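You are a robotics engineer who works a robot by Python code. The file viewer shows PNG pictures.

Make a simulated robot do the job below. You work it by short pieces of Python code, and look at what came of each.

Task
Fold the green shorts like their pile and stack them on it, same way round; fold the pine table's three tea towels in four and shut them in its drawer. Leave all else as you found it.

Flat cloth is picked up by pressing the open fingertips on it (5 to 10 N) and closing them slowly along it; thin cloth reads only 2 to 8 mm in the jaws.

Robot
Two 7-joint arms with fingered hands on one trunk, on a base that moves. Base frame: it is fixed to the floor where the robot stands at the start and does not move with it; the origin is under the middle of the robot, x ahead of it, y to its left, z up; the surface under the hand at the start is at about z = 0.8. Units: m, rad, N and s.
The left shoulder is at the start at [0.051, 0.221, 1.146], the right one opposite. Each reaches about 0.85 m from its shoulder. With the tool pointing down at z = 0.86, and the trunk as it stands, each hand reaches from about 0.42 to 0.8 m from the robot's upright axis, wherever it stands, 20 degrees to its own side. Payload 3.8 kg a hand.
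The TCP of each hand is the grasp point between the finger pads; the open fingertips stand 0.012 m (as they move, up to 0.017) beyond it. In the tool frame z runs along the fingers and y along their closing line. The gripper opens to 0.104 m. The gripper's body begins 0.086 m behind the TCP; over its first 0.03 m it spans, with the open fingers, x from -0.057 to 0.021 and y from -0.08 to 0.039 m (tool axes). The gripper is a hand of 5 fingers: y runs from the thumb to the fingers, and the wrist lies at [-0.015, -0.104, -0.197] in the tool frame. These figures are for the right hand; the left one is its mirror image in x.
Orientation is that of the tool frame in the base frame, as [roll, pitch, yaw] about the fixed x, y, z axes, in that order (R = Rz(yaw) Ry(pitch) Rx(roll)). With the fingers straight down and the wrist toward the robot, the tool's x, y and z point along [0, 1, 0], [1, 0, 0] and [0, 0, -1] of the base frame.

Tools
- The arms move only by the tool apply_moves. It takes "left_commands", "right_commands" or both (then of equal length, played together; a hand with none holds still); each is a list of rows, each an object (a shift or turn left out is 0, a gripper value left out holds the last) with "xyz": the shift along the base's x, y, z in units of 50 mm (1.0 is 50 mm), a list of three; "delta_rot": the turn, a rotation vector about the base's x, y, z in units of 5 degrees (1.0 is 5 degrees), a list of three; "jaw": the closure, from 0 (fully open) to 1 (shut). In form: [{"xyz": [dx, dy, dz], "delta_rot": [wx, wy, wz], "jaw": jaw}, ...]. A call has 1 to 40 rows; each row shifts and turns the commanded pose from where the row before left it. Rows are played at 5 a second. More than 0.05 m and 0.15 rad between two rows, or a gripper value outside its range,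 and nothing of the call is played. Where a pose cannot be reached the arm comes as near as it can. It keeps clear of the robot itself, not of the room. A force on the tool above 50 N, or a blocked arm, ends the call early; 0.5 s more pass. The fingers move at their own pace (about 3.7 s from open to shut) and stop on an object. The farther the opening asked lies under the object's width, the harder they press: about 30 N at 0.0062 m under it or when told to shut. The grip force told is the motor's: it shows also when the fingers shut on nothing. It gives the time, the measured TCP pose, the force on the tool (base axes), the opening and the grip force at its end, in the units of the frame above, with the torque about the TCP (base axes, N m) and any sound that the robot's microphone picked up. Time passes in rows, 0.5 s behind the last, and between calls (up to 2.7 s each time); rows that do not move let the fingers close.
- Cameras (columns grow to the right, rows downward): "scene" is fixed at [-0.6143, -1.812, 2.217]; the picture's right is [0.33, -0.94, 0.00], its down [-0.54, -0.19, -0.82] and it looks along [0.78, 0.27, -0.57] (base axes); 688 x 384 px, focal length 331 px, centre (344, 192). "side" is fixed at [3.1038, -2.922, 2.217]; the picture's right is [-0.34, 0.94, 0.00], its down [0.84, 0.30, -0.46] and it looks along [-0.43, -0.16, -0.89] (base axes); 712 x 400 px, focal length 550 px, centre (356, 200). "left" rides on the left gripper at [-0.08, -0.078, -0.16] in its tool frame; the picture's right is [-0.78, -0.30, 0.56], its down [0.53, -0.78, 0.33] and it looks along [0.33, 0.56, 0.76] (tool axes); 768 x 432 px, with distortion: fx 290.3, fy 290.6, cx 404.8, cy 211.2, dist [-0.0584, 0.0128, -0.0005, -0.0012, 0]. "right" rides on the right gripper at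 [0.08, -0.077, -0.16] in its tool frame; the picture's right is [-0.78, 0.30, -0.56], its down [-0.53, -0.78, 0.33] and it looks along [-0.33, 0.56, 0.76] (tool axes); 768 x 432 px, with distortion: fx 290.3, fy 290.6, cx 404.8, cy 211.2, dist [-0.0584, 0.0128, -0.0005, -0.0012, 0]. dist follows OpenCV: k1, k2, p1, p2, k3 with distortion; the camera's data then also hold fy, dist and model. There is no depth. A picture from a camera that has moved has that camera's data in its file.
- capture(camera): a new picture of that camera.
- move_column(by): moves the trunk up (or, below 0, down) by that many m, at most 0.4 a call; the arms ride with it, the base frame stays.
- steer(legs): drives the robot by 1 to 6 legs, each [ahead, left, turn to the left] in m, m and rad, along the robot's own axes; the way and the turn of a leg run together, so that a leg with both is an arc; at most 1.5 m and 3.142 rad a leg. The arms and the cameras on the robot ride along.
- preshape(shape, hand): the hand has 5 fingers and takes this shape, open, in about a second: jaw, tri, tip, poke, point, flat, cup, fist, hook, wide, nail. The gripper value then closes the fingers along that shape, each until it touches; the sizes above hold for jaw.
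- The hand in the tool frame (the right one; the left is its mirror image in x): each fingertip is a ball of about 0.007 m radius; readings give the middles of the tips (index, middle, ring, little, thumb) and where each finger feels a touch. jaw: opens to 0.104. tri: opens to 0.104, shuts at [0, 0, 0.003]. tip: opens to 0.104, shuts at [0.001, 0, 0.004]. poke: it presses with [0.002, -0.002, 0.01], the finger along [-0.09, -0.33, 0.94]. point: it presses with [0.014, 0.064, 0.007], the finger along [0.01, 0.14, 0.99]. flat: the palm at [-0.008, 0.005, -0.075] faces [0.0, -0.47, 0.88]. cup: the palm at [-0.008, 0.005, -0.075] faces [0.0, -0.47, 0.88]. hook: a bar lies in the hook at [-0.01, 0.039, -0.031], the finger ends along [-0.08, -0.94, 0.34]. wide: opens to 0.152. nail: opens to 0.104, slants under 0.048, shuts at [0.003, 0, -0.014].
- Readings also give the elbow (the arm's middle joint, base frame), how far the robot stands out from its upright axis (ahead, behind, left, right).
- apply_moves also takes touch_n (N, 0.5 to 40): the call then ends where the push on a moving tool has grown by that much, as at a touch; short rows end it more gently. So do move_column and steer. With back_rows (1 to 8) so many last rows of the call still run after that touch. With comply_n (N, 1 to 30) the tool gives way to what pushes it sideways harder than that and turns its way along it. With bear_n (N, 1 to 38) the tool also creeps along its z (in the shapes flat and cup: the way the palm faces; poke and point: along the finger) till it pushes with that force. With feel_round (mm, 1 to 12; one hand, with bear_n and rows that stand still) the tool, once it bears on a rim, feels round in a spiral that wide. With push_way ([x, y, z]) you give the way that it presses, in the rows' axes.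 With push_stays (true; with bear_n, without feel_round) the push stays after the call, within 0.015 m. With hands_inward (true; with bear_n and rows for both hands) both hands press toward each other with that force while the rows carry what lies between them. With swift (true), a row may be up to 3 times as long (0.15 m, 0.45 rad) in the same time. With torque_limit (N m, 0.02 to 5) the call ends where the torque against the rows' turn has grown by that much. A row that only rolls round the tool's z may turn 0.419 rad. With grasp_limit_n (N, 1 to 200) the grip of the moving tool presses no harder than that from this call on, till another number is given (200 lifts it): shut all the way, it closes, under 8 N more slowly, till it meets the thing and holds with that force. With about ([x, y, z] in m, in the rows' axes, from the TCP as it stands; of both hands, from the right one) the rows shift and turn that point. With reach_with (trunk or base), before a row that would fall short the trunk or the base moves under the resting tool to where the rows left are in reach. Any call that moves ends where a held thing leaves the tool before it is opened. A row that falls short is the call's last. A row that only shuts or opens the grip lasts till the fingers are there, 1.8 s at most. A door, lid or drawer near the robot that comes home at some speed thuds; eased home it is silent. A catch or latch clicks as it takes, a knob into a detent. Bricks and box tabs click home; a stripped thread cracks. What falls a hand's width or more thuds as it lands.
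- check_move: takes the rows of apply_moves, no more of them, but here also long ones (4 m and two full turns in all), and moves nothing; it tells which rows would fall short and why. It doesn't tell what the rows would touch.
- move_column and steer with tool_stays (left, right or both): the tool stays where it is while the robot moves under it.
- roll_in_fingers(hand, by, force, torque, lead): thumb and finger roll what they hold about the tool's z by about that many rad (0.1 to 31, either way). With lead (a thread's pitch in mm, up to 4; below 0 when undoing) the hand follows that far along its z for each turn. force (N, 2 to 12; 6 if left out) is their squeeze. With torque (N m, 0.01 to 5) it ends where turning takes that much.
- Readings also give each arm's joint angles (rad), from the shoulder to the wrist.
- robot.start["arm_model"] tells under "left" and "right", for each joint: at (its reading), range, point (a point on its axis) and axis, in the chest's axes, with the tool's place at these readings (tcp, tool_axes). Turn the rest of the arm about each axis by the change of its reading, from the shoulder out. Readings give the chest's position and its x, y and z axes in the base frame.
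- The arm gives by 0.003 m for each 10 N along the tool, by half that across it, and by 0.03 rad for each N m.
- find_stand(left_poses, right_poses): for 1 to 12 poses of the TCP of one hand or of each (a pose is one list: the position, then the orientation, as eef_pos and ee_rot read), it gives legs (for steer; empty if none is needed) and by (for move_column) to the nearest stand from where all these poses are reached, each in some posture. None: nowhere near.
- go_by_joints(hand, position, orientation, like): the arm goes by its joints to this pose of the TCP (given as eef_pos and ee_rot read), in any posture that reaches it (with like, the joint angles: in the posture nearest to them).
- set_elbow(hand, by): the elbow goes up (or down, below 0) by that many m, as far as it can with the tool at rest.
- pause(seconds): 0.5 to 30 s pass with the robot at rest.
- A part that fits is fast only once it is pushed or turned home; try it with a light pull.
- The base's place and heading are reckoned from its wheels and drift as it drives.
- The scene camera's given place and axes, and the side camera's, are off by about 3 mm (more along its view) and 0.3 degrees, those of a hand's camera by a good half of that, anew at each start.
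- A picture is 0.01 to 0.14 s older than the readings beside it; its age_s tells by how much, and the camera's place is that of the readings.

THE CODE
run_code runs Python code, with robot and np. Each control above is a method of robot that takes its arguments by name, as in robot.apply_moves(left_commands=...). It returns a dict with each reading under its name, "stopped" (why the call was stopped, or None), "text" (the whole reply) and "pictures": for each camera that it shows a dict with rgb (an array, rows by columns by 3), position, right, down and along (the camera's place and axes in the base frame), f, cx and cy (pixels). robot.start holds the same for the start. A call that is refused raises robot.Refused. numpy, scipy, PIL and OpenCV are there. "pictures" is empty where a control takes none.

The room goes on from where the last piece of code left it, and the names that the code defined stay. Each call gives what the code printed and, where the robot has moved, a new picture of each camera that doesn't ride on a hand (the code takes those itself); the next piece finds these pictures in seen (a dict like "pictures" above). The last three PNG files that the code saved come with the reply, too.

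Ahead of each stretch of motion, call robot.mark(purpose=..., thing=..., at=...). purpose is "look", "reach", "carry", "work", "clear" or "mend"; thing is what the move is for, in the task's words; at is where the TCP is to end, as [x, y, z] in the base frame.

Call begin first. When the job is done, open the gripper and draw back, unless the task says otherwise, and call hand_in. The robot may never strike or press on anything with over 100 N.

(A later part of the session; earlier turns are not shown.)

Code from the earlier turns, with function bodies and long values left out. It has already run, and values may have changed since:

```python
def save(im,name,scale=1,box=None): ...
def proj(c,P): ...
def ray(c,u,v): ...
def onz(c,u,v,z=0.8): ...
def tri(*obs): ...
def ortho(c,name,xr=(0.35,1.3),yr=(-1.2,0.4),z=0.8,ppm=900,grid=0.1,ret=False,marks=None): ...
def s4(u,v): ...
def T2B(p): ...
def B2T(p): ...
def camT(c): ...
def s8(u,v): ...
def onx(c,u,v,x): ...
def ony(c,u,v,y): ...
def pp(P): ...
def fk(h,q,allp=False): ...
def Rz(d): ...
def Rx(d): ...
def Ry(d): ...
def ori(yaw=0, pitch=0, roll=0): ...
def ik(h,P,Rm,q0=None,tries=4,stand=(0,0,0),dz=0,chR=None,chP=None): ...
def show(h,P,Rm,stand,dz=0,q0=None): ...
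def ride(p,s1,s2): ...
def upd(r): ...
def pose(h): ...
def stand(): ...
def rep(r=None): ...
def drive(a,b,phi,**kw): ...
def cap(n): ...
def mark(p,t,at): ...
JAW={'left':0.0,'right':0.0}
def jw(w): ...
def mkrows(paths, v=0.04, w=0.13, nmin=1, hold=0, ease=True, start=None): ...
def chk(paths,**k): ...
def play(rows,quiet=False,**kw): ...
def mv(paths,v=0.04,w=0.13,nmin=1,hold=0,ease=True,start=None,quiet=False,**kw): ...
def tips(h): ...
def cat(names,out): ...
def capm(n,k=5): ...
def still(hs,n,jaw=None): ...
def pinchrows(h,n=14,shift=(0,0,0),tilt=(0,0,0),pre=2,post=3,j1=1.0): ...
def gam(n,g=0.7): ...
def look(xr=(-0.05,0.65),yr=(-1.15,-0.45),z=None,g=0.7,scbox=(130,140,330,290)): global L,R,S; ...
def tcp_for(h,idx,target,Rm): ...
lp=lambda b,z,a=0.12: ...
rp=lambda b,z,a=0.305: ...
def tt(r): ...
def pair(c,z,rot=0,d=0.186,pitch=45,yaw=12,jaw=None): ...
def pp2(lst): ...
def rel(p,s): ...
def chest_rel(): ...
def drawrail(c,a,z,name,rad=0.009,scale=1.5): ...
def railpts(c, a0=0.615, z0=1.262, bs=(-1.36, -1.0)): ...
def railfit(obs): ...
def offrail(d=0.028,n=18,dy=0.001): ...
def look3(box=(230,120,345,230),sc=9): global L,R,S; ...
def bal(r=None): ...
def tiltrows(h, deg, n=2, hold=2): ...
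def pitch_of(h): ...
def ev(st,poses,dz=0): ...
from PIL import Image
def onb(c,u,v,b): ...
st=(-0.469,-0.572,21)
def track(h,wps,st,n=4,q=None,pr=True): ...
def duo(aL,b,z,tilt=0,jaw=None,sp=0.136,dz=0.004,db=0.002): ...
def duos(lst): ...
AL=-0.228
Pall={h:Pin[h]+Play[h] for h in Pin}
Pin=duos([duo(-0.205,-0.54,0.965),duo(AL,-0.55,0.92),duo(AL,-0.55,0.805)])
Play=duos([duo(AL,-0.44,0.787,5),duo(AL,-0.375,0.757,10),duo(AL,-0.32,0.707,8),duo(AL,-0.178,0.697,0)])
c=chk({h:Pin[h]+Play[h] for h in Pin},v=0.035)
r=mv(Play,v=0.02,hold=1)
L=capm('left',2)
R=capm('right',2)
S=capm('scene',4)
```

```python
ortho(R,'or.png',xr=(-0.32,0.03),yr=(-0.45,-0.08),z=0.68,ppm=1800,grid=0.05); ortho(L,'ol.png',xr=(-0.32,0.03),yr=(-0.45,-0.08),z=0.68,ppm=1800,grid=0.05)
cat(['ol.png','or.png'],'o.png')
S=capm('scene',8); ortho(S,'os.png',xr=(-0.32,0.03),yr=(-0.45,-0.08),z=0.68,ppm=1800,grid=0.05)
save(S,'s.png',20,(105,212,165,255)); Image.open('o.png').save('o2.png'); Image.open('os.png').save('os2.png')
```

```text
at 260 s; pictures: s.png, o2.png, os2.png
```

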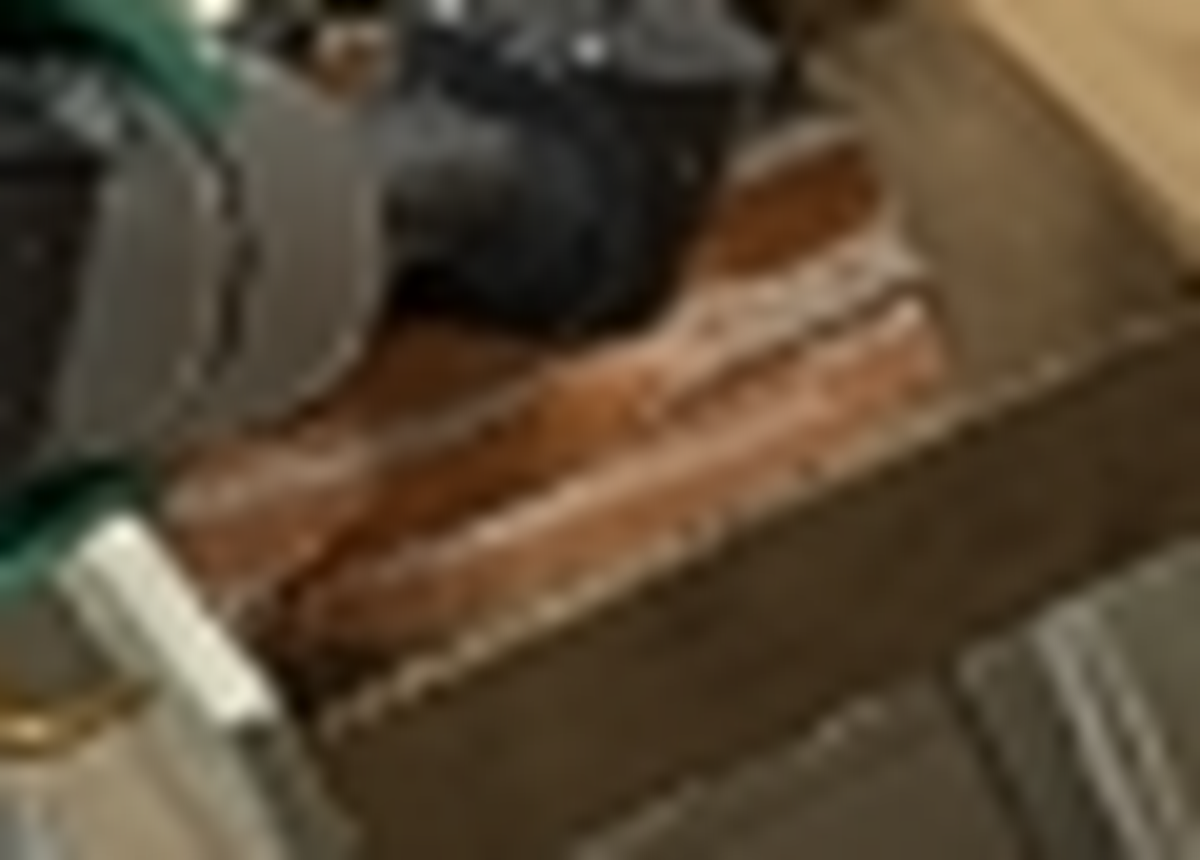

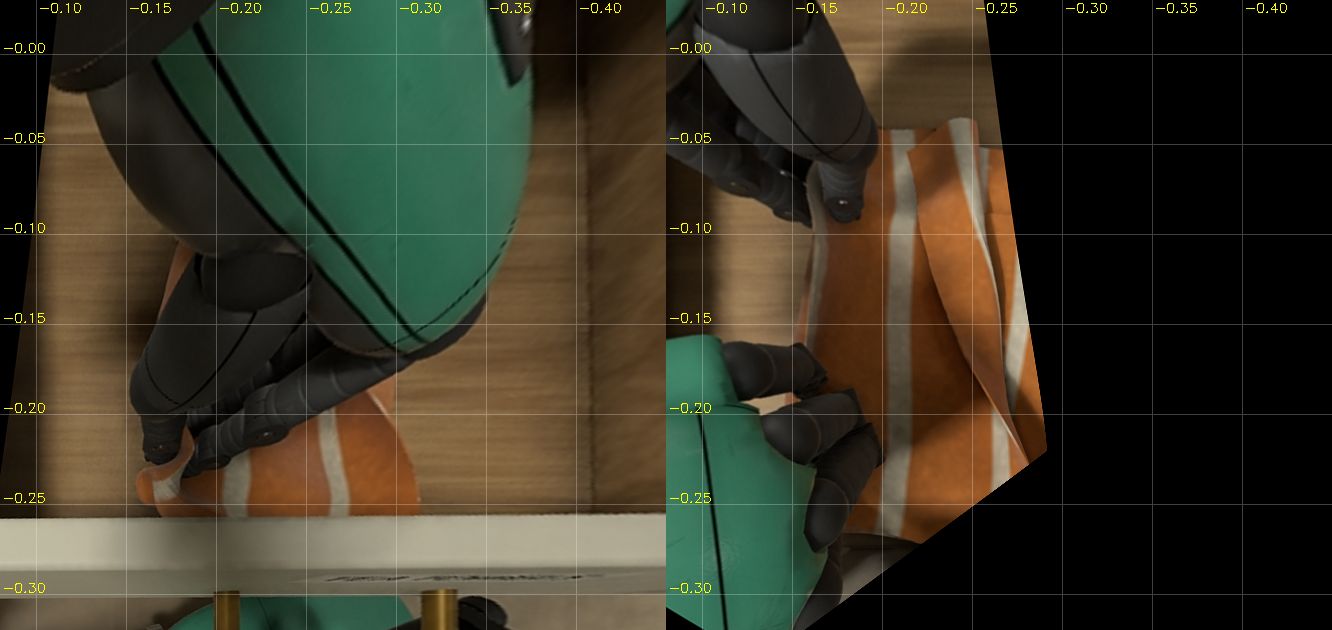

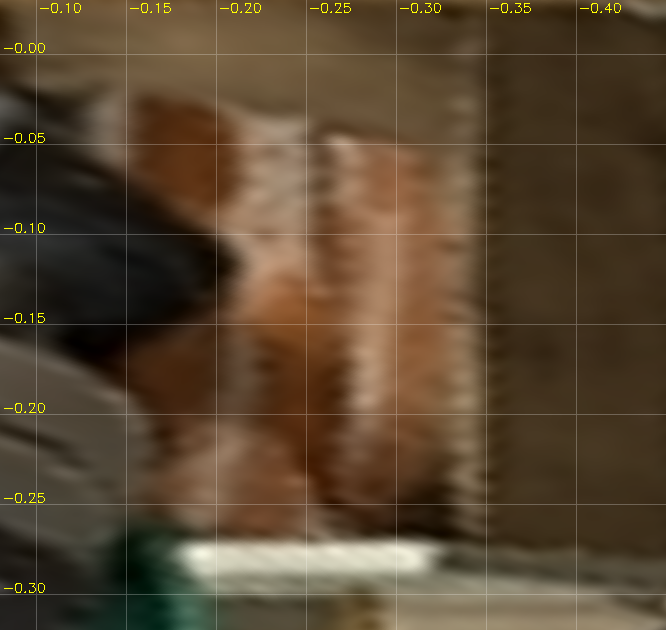

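```python
mark('clear','orange tea towel',[-0.16,-0.165,0.745])
j=jw(0.03)
r=play({'left_commands':[{'jaw':j}],'right_commands':[{'jaw':j}]},quiet=True); JAW['left']=JAW['right']=j
P={'left':[([AL,-0.160,0.715],ori(-85,0),None),([AL+0.005,-0.165,0.80],ori(-85,0),None)],
   'right':[([AL+0.136,-0.156,0.722],ori(85,12),None),([AL+0.132,-0.165,0.745],ori(85,25),None)]}
c=chk(P,v=0.02)
if 'every row is in reach' in c['text']: r=mv(P,v=0.02)
L=capm('left',2); R=capm('right',2); save(L,'l.png',1.5); save(R,'r.png',1.5)
ortho(R,'or.png',xr=(-0.32,0.03),yr=(-0.45,-0.08),z=0.68,ppm=1800,grid=0.05); ortho(L,'ol.png',xr=(-0.32,0.03),yr=(-0.45,-0.08),z=0.68,ppm=1800,grid=0.05)
cat(['ol.png','or.png'],'o.png'); save(L,'l.png',1.5); save(R,'r.png',1.5); Image.open('o.png').save('o2.png')
```

```text
left joints allow a turn about the tool's z of: [1.745, -0.873]|right joints allow a turn about the tool's z of: [0.698, 0.0]
7 rows; every row is in reach
left fingertips at the last pose, as now bent (base frame): [[0.496, 0.221, 0.796], [0.512, 0.215, 0.796], [0.527, 0.21, 0.8], [0.541, 0.204, 0.813], [0.516, 0.262, 0.797]]
right fingertips at the last pose, as now bent (base frame): [[0.63, 0.211, 0.751], [0.645, 0.203, 0.752], [0.659, 0.195, 0.755], [0.671, 0.184, 0.767], [0.616, 0.172, 0.733]]
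left p [-0.2237 -0.165   0.8003] z [ 0.  0. -1.] y [ 0.09 -1.   -0.  ] F [0.2 0.1 0.1] w 0.032 g 0.0 elb [-0.53 -0.06  1.1 ] q [ 0.9   1.34 -1.13  1.79  2.   -1.23 -1.61]
right p [-0.0963 -0.1653  0.7448] z [ 0.04  0.42 -0.91] y [0.08 0.9  0.42] F [0.2 0.4 0. ] w 0.0316 g 0.1 elb [-0.14 -0.66  0.97] q [ 0.99  0.02 -1.46  1.11  0.82 -0.27  0.07]
t 263.6 stand [-0.469 -0.573 21.015] chest [0.1322, -0.0383, 1.1623]
left joints allow a turn about the tool's z of: [2.094, -1.047]|right joints allow a turn about the tool's z of: [0.524, 0.0]
at 264 s; pictures: scene, side, l.png, r.png, o2.png
```

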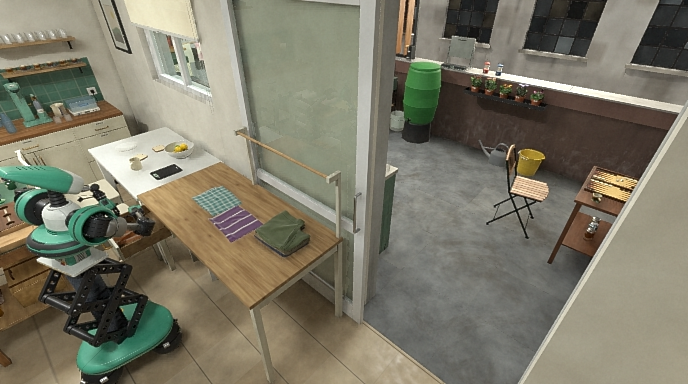

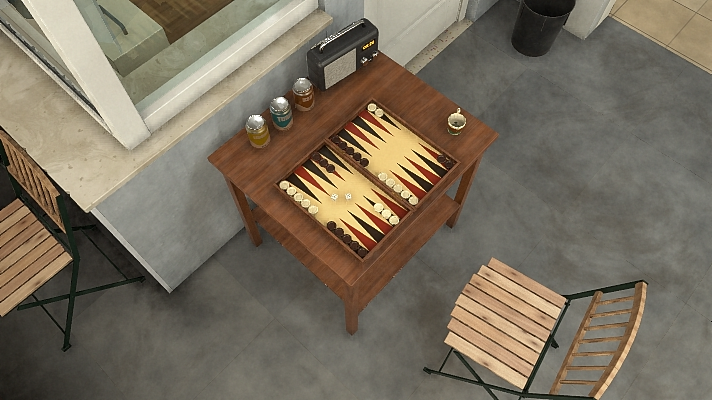

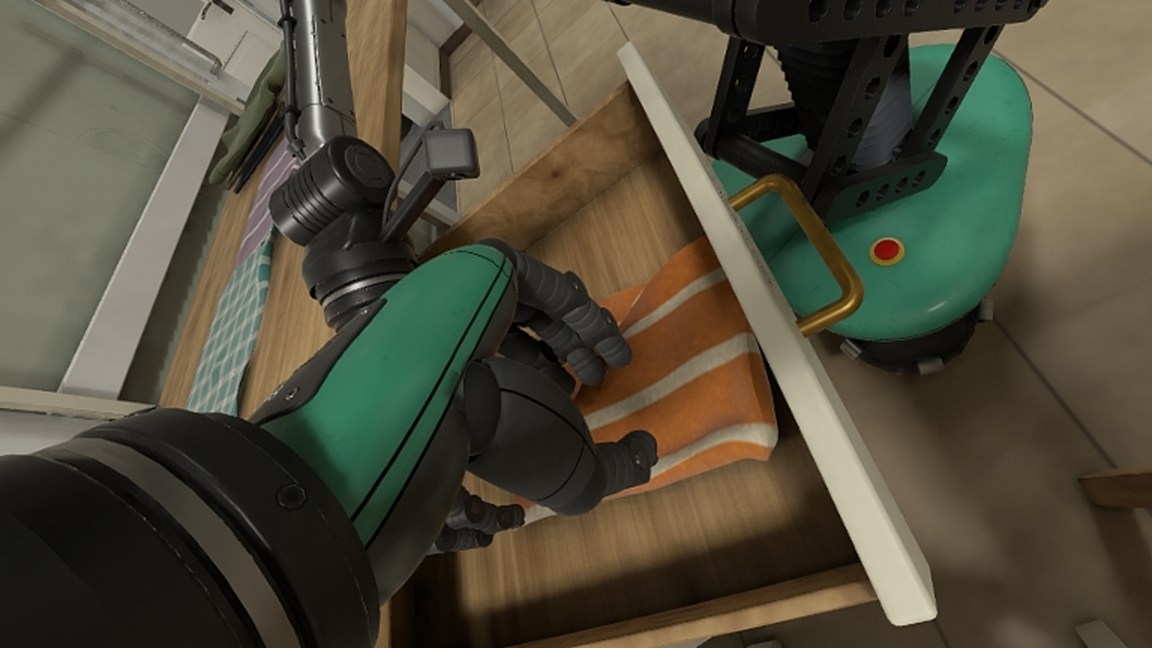

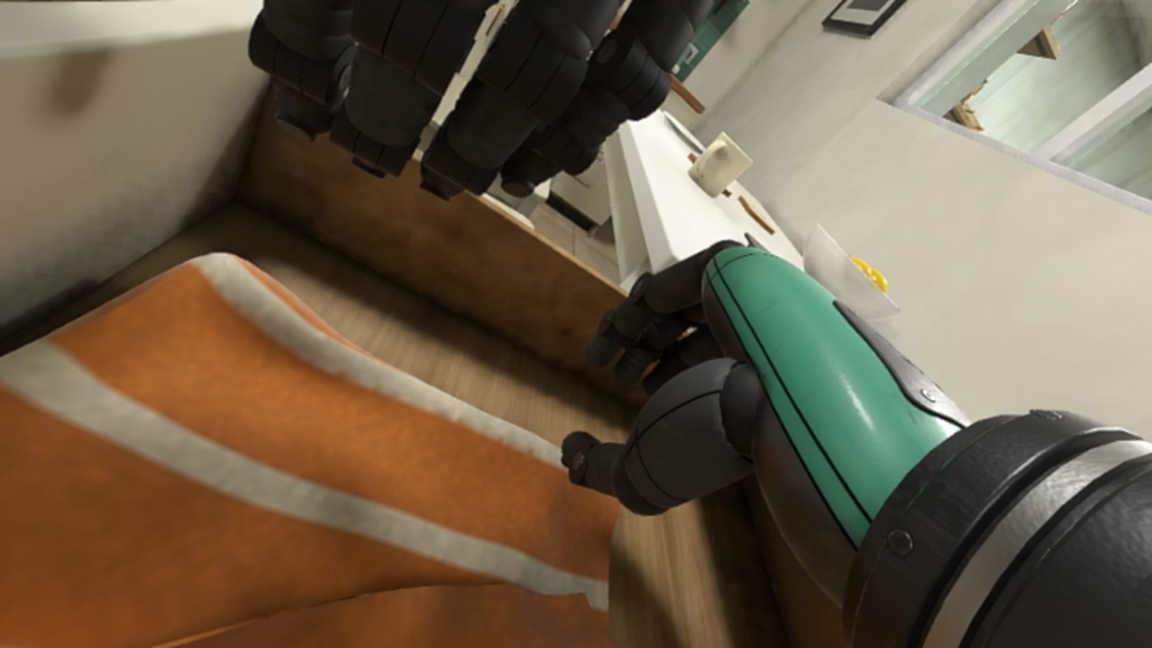

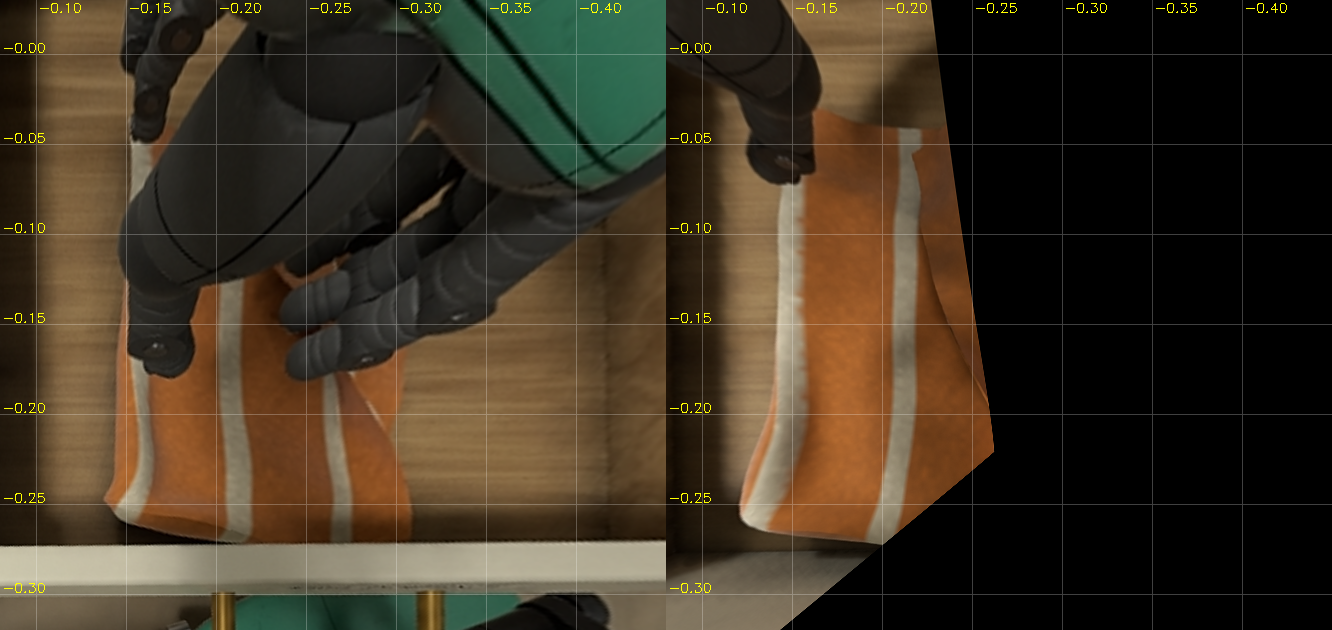

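```python
Rb=ori(85,25)
w1=tcp_for('right',4,[-0.098,-0.198,0.690],Rb); w2=tcp_for('right',4,[-0.098,-0.225,0.686],Rb); w3=tcp_for('right',4,[-0.098,-0.305,0.686],Rb)
print(w1,w2,w3)
P={'right':[(w1,Rb,None),(w2,Rb,None),(w3,Rb,None),(w3+np.array([0,-0.02,0.04]),ori(85,18),None),([-0.085,-0.33,0.86],ori(85,0),None)]}
c=chk(P,v=0.016)
if 'every row is in reach' in c['text']:
    mark('mend','orange tea towel',list(w3)); r=mv(P,v=0.016)
L=capm('left',2); R=capm('right',2)
ortho(R,'or.png',xr=(-0.32,0.03),yr=(-0.45,-0.08),z=0.675,ppm=1800,grid=0.05); ortho(L,'ol.png',xr=(-0.32,0.03),yr=(-0.45,-0.08),z=0.675,ppm=1800,grid=0.05)
cat(['ol.png','or.png'],'o.png'); save(L,'l.png',1.5); save(R,'r.png',1.5); Image.open('o.png').save('o2.png')
```

```text
[-0.0957 -0.179   0.7017] [-0.0957 -0.206   0.6977] [-0.0957 -0.286   0.6977]
22 rows; every row is in reach
right fingertips at the last pose, as now bent (base frame): [[0.576, 0.056, 0.856], [0.591, 0.048, 0.857], [0.605, 0.041, 0.86], [0.62, 0.035, 0.872], [0.56, 0.013, 0.857]]
left p [-0.223  -0.1648  0.8003] z [ 0.  0. -1.] y [ 0.09 -1.   -0.  ] F [ 0.  -0.1  0.1] w 0.032 g 0.0 elb [-0.53 -0.06  1.1 ] q [ 0.9   1.34 -1.13  1.79  2.   -1.24 -1.61]
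right p [-0.085  -0.3301  0.8597] z [-0.  0. -1.] y [0.09 1.   0.  ] F [-0.2  0.1 -0.5] w 0.0316 g 0.0 elb [-0.08 -0.76  1.02] q [ 1.17  0.43 -1.29  1.81  1.   -1.08  0.18]
t 268.5 stand [-0.469 -0.572 21.015] chest [0.1328, -0.0385, 1.1615]
right joints allow a turn about the tool's z of: [2.793, -2.793]
at 268 s; pictures: scene, side, l.png, r.png, o2.png
```

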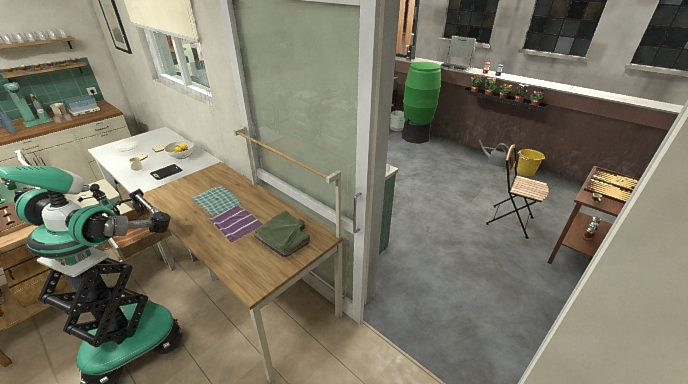

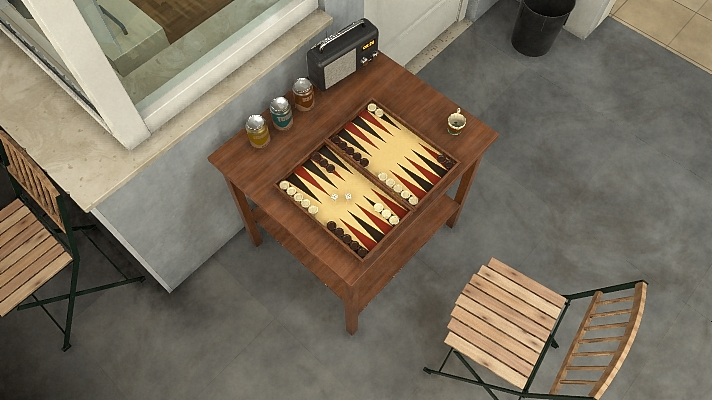

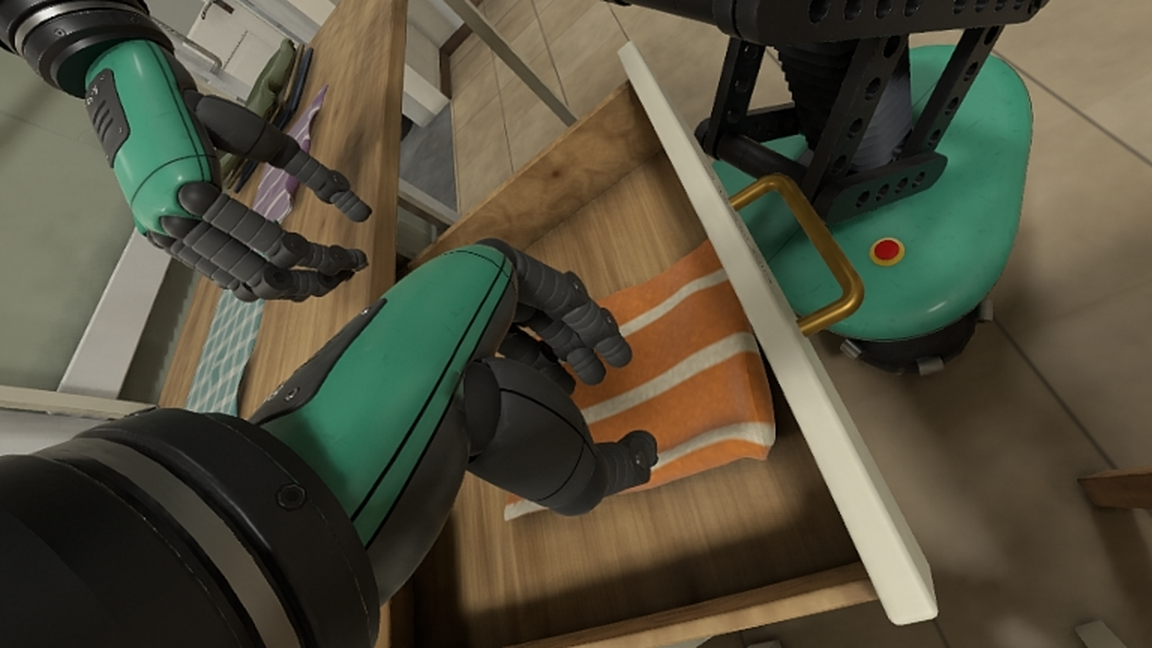

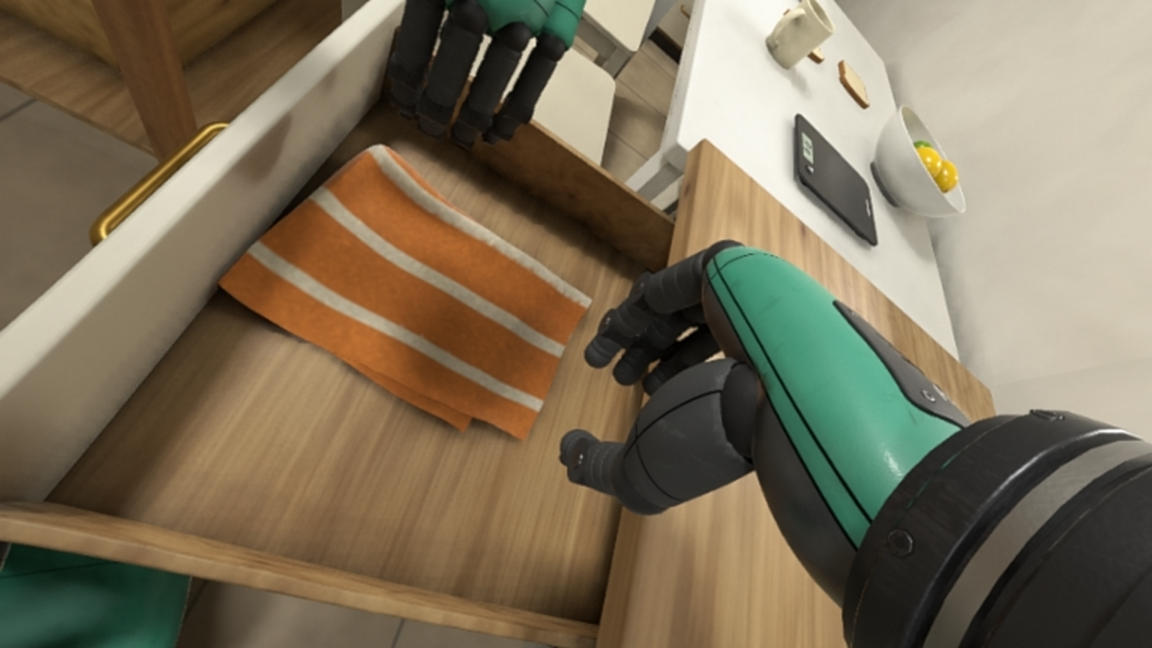

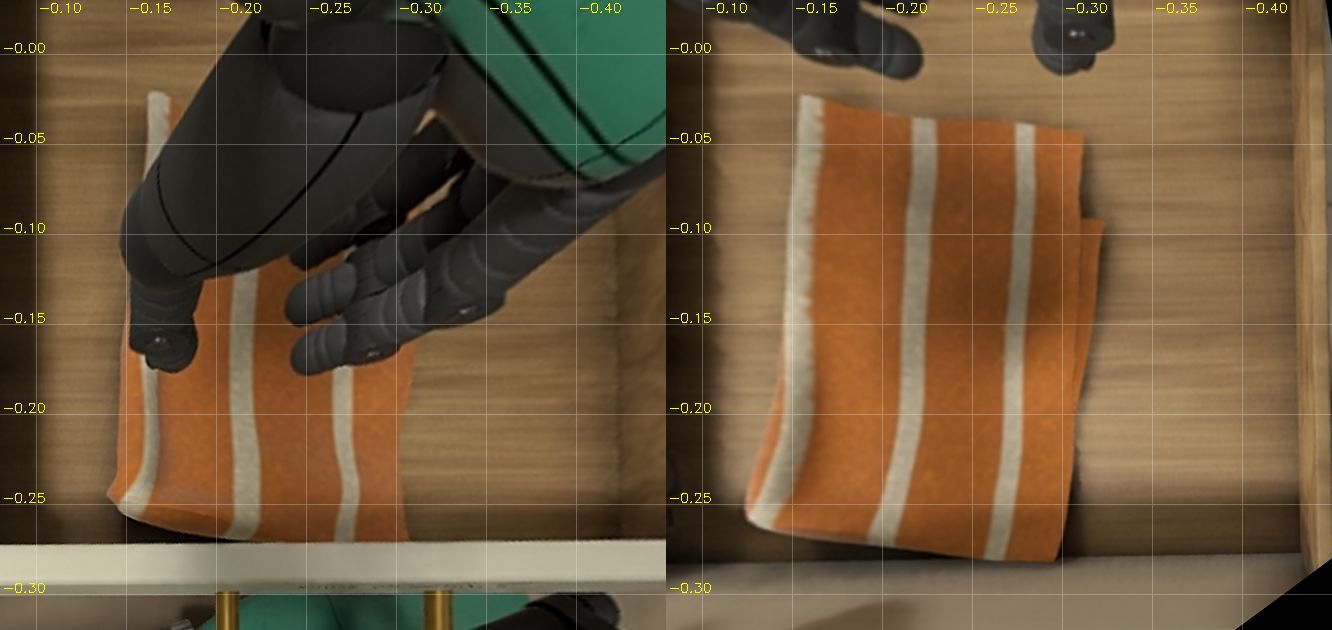

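```python
print('thick corner',tri((L,772/1.5,434/1.5),(R,377/1.5,148/1.5)))
print('stripe2 near end',tri((L,753/1.5,341/1.5),(R,317/1.5,192/1.5)))
print('far fold corner',tri((L,506/1.5,513/1.5),(R,590/1.5,303/1.5)))
print('knot/floor corner',tri((L,664/1.5,148/1.5),(R,47/1.5,500/1.5)))
S=capm('scene',8); ortho(S,'o.png',xr=(0.1,0.6),yr=(-1.05,-0.25),z=0.805,ppm=1500,grid=0.05)
ps=[('L','left',[0.295,-0.49,0.81],ori(-85)),('R','right',[0.432,-0.49,0.812],ori(85)),('Lu','left',[0.295,-0.49,0.965],ori(-85)),('Ru','right',[0.432,-0.49,0.965],ori(85))]
for s_ in [(-0.27,-0.71,30),(-0.25,-0.71,30),(-0.25,-0.71,22),(-0.25,-0.72,38),(-0.27,-0.71,38)]:
    print(s_)
    for n,h,p,Rm in ps: print(n,end=' '); show(h,p,Rm,s_)
```

```text
thick corner (array([-0.2562, -0.1469,  0.6928]), [0.0027298609005313897, 0.002729860900531254])
stripe2 near end (array([-0.269 , -0.2069,  0.6874]), [0.001445105548353996, 0.0014451055483540622])
far fold corner (array([-0.0276, -0.1656,  0.6811]), [0.002032379272626199, 0.002032379272626198])
knot/floor corner (array([-0.2732, -0.4309,  0.6706]), [0.0040423475195750175, 0.004042347519575046])
(-0.27, -0.71, 30)
L l [ 0.3  -0.49  0.81] err 0.020 0.11 q [ 1.37 -0.29 -0.58  0.19  1.1  -1.37 -1.71] elb [-0.06 -0.45  1.09] wr [ 0.26 -0.39  1.01]
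R r [ 0.43 -0.49  0.81] err 0.009 0.05 q [ 1.38  0.1  -0.5   0.19  1.1  -1.04 -1.16] elb [ 0.13 -0.75  1.09] wr [ 0.42 -0.6   1.01]
Lu l [ 0.3  -0.49  0.96] err 0.012 0.07 q [ 1.62 -0.31 -0.44  0.19  1.05 -1.61 -1.56] elb [-0.05 -0.44  1.16] wr [ 0.27 -0.39  1.16]
Ru r [ 0.43 -0.49  0.96] err 0.001 0.00 q [ 1.61  0.1  -0.43  0.21  0.98 -1.31 -1.02] elb [ 0.14 -0.75  1.16] wr [ 0.44 -0.6   1.16]
(-0.25, -0.71, 30)
L l [ 0.3  -0.49  0.81] err 0.011 0.06 q [ 1.36 -0.29 -0.57  0.19  1.09 -1.42 -1.71] elb [-0.04 -0.44  1.09] wr [ 0.28 -0.39  1.01]
R r [ 0.43 -0.49  0.81] err 0.001 0.00 q [ 1.36  0.08 -0.34  0.21  0.94 -1.1  -1.15] elb [ 0.15 -0.75  1.08] wr [ 0.44 -0.6   1.01]
Lu l [ 0.3  -0.49  0.96] err 0.003 0.02 q [ 1.61 -0.32 -0.29  0.19  0.91 -1.67 -1.56] elb [-0.03 -0.44  1.16] wr [ 0.29 -0.39  1.16]
Ru r [ 0.43 -0.49  0.96] err 0.000 0.00 q [ 1.39  0.17 -0.36  0.65  0.9  -1.43 -0.84] elb [ 0.17 -0.77  1.09] wr [ 0.44 -0.6   1.16]
(-0.25, -0.71, 22)
L l [ 0.3  -0.49  0.81] err 0.000 0.00 q [ 1.22 -0.12 -0.35  0.47  0.9  -1.56 -1.61] elb [-0.02 -0.43  1.05] wr [ 0.3  -0.38  1.01]
R r [ 0.43 -0.49  0.81] err 0.016 0.08 q [ 1.38 -0.06 -0.57  0.19  1.11 -1.   -1.14] elb [ 0.13 -0.76  1.09] wr [ 0.41 -0.61  1.01]
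Lu l [ 0.3  -0.49  0.96] err 0.000 0.00 q [ 1.33 -0.09 -0.34  0.75  0.97 -1.84 -1.34] elb [-0.02 -0.42  1.08] wr [ 0.3  -0.38  1.16]
Ru r [ 0.43 -0.49  0.96] err 0.007 0.04 q [ 1.62 -0.05 -0.6   0.19  1.12 -1.24 -1.  ] elb [ 0.13 -0.76  1.16] wr [ 0.42 -0.6   1.16]
(-0.25, -0.72, 38)
L l [ 0.3  -0.49  0.81] err 0.026 0.14 q [ 1.42 -0.35 -1.3   0.2   1.81 -1.29 -1.72] elb [-0.07 -0.46  1.09] wr [ 0.25 -0.4   1.02]
R r [ 0.43 -0.49  0.81] err 0.000 0.00 q [ 1.09  0.36 -0.43  0.74  1.05 -1.19 -0.9 ] elb [ 0.17 -0.79  1.02] wr [ 0.44 -0.6   1.01]
Lu l [ 0.3  -0.49  0.96] err 0.018 0.10 q [ 1.69 -0.35 -1.39  0.21  2.03 -1.51 -1.58] elb [-0.06 -0.45  1.16] wr [ 0.26 -0.39  1.16]
Ru r [ 0.43 -0.49  0.96] err 0.000 0.00 q [ 1.24  0.37 -0.33  0.93  0.95 -1.49 -0.72] elb [ 0.19 -0.78  1.06] wr [ 0.44 -0.6   1.16]
(-0.27, -0.71, 38)
L l [ 0.3  -0.49  0.81] err 0.034 0.18 q [ 1.44 -0.35 -1.53  0.23  2.03 -1.21 -1.71] elb [-0.09 -0.45  1.09] wr [ 0.23 -0.4   1.02]
R r [ 0.43 -0.49  0.81] err 0.000 0.00 q [ 1.17  0.32 -0.35  0.56  1.   -1.19 -1.02] elb [ 0.15 -0.76  1.04] wr [ 0.44 -0.6   1.01]
Lu l [ 0.3  -0.49  0.96] err 0.026 0.15 q [ 1.71 -0.35 -1.53  0.24  2.17 -1.43 -1.57] elb [-0.08 -0.44  1.16] wr [ 0.24 -0.39  1.16]
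Ru r [ 0.43 -0.49  0.96] err 0.000 0.00 q [ 1.31  0.38 -0.34  0.79  0.97 -1.47 -0.8 ] elb [ 0.17 -0.77  1.08] wr [ 0.44 -0.6   1.16]
at 268 s; pictures: o.png
```

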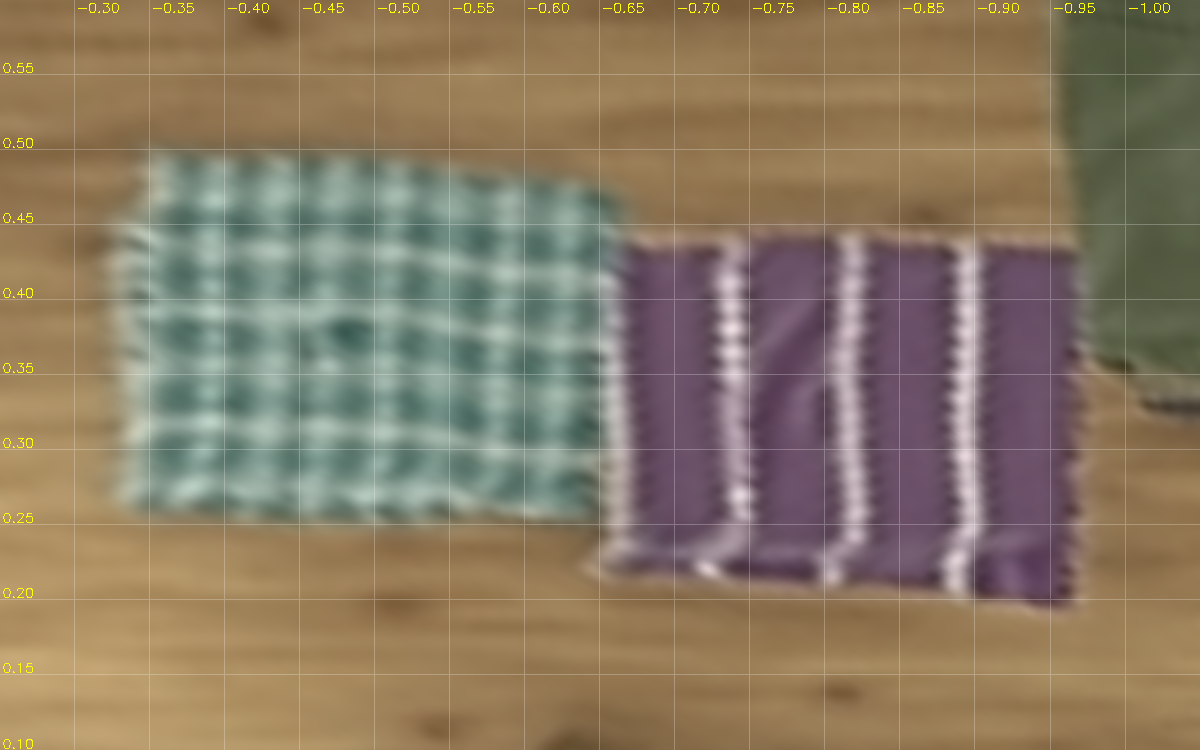

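```python
Rd=ori(20,15)
wd=tcp_for('right',4,[0.297,-0.488,0.822],Rd); print(wd)
P={'right':[([0.10,-0.42,0.885],ori(55,6),None),(wd+np.array([-0.01,0,0.025]),Rd,None),(wd,Rd,None)],
   'left':[([-0.16,-0.22,0.85],ori(-85,0),jw(0.058)),([-0.07,-0.28,0.87],ori(-85,0),None),([-0.06,-0.29,0.87],ori(-85,0),None)]}
c=chk(P,v=0.04)
if 'every row is in reach' in c['text']:
    mark('reach','teal tea towel',list(wd)); r=mv(P,v=0.04)
    L=capm('left',2); R=capm('right',3)
    ortho(R,'o.png',xr=(0.2,0.56),yr=(-0.72,-0.28),z=0.804,ppm=2200,grid=0.05); save(R,'r.png',1.5); save(L,'l.png',1.5)
```

```text
[ 0.3168 -0.4814  0.8302]
13 rows; every row is in reach
left fingertips at the last pose, as now bent (base frame): [[0.596, 0.041, 0.866], [0.612, 0.036, 0.866], [0.628, 0.031, 0.87], [0.641, 0.025, 0.883], [0.616, 0.083, 0.867]]
right fingertips at the last pose, as now bent (base frame): [[0.903, -0.259, 0.833], [0.901, -0.276, 0.834], [0.901, -0.292, 0.837], [0.899, -0.308, 0.849], [0.859, -0.263, 0.822]]
left p [-0.0607 -0.2904  0.8701] z [ 0. -0. -1.] y [ 0.09 -1.    0.  ] F [ 0.3 -0.1  0.1] w 0.0564 g 0.0 elb [-0.37 -0.1   1.06] q [ 1.21  0.76 -1.15  1.55  1.82 -1.37 -1.19]
right p [ 0.317  -0.4815  0.8306] z [ 0.24  0.09 -0.97] y [0.91 0.33 0.26] F [ 0.4  0.2 -0.3] w 0.0316 g 0.0 elb [-0.07 -0.75  1.04] q [ 1.2   0.4  -1.07  0.88  0.53 -0.69  0.67]
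t 271.5 stand [-0.469 -0.573 21.015] chest [0.1329, -0.0386, 1.1614]
left joints allow a turn about the tool's z of: [2.094, -3.665]|right joints allow a turn about the tool's z of: [0.873, -0.349]
at 271 s; pictures: scene, side, o.png, r.png, l.png
```

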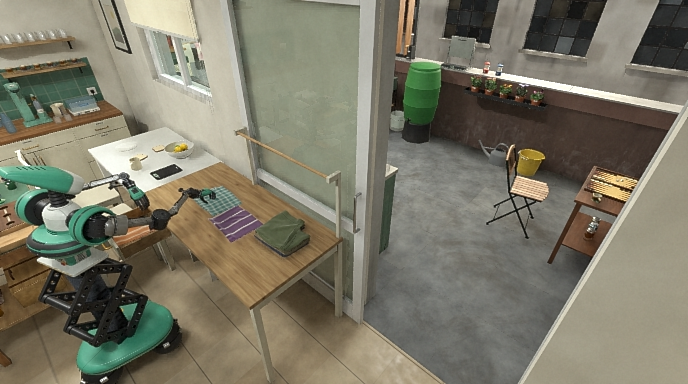

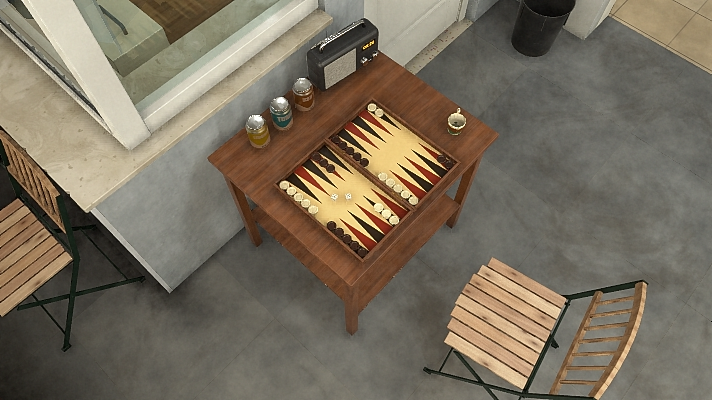

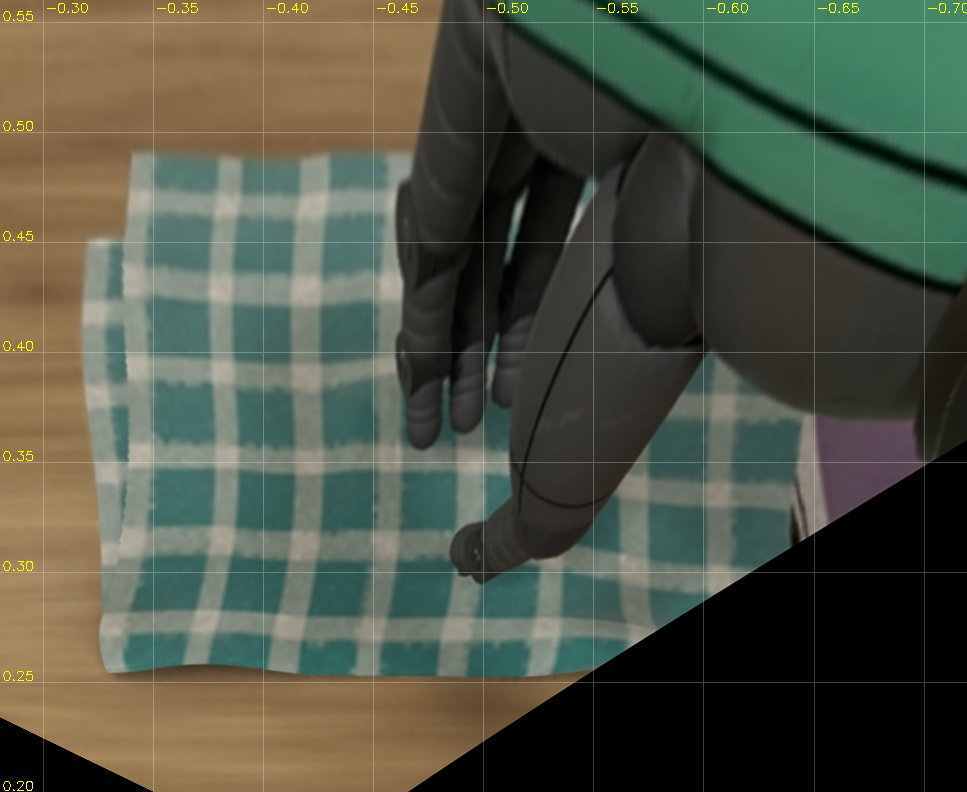

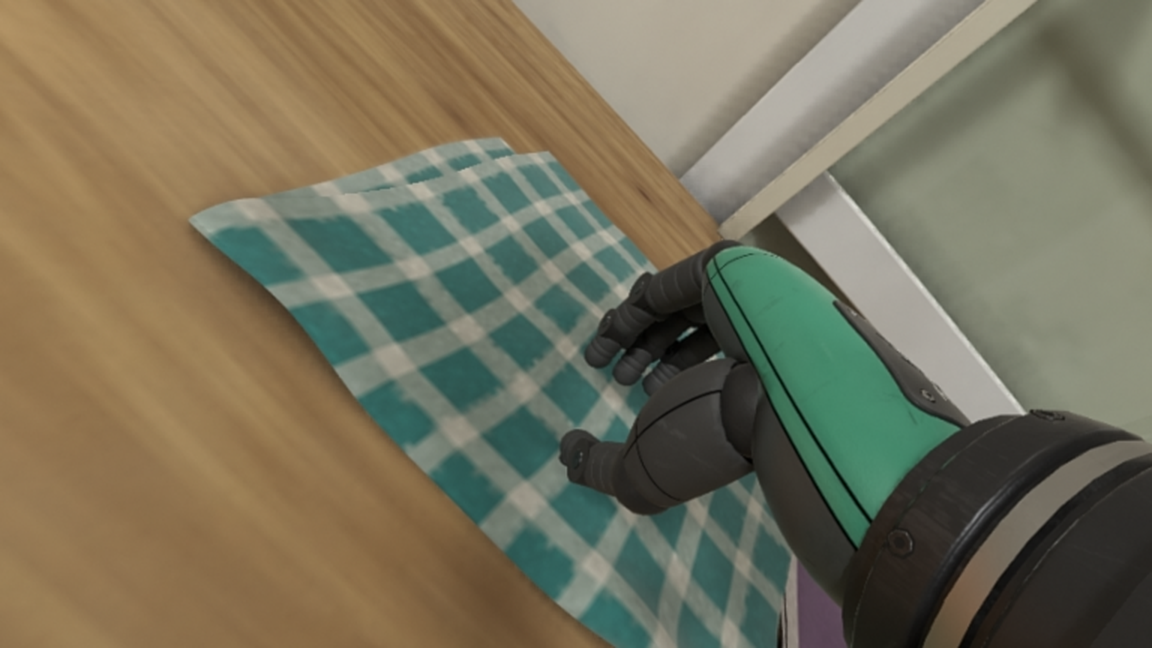

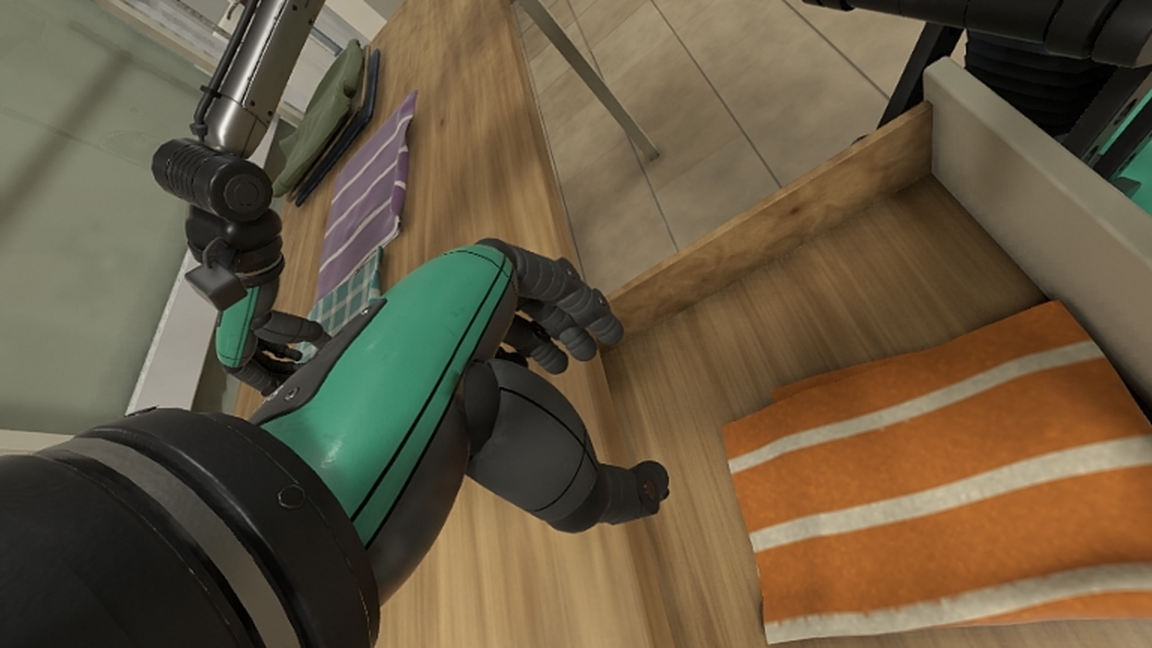

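```python
mark('work','teal tea towel',[0.07,-0.47,0.818])
dn=T2B([0,0,-1])-T2B([0,0,0])
r=play({'right_commands':[{'xyz':list(dn*0.004/0.05)},{'xyz':list(dn*0.004/0.05)},{},{},{}]},bear_n=3,quiet=True)
print(pose('right')[0], r['right_force'])
dd=(T2B([-0.25,0.012,0])-T2B([0,0,0])); dd/=np.linalg.norm(dd)
r=play({'right_commands':[{'xyz':list(dd*s/0.05)} for s in [0.005,0.01,0.012,0.012,0.011]]},bear_n=3)
R=capm('right',3)
ortho(R,'o.png',xr=(0.15,0.51),yr=(-0.72,-0.28),z=0.804,ppm=2200,grid=0.05); save(R,'r.png',1.5)
```

```text
right joints allow a turn about the tool's z of: [0.873, -0.175]
[ 0.3172 -0.4809  0.8198] [-1.0, 0.6, 4.1]
left p [-0.0608 -0.2904  0.8698] z [ 0. -0. -1.] y [ 0.09 -1.    0.  ] F [0.  0.  0.1] w 0.0564 g 0.1 elb [-0.37 -0.1   1.06] q [ 1.21  0.76 -1.15  1.55  1.82 -1.37 -1.2 ]
right p [ 0.2701 -0.4776  0.818 ] z [ 0.25  0.09 -0.96] y [0.91 0.33 0.27] F [2.5 0.6 7.8] w 0.0309 g 0.0 elb [-0.09 -0.79  1.01] q [ 1.09  0.5  -1.06  1.17  0.38 -0.8   0.84]
t 274.5 stand [-0.469 -0.573 21.015] chest [0.132, -0.0385, 1.1616]
right joints allow a turn about the tool's z of: [1.222, -0.524]
at 274 s; pictures: scene, side, o.png, r.png
```

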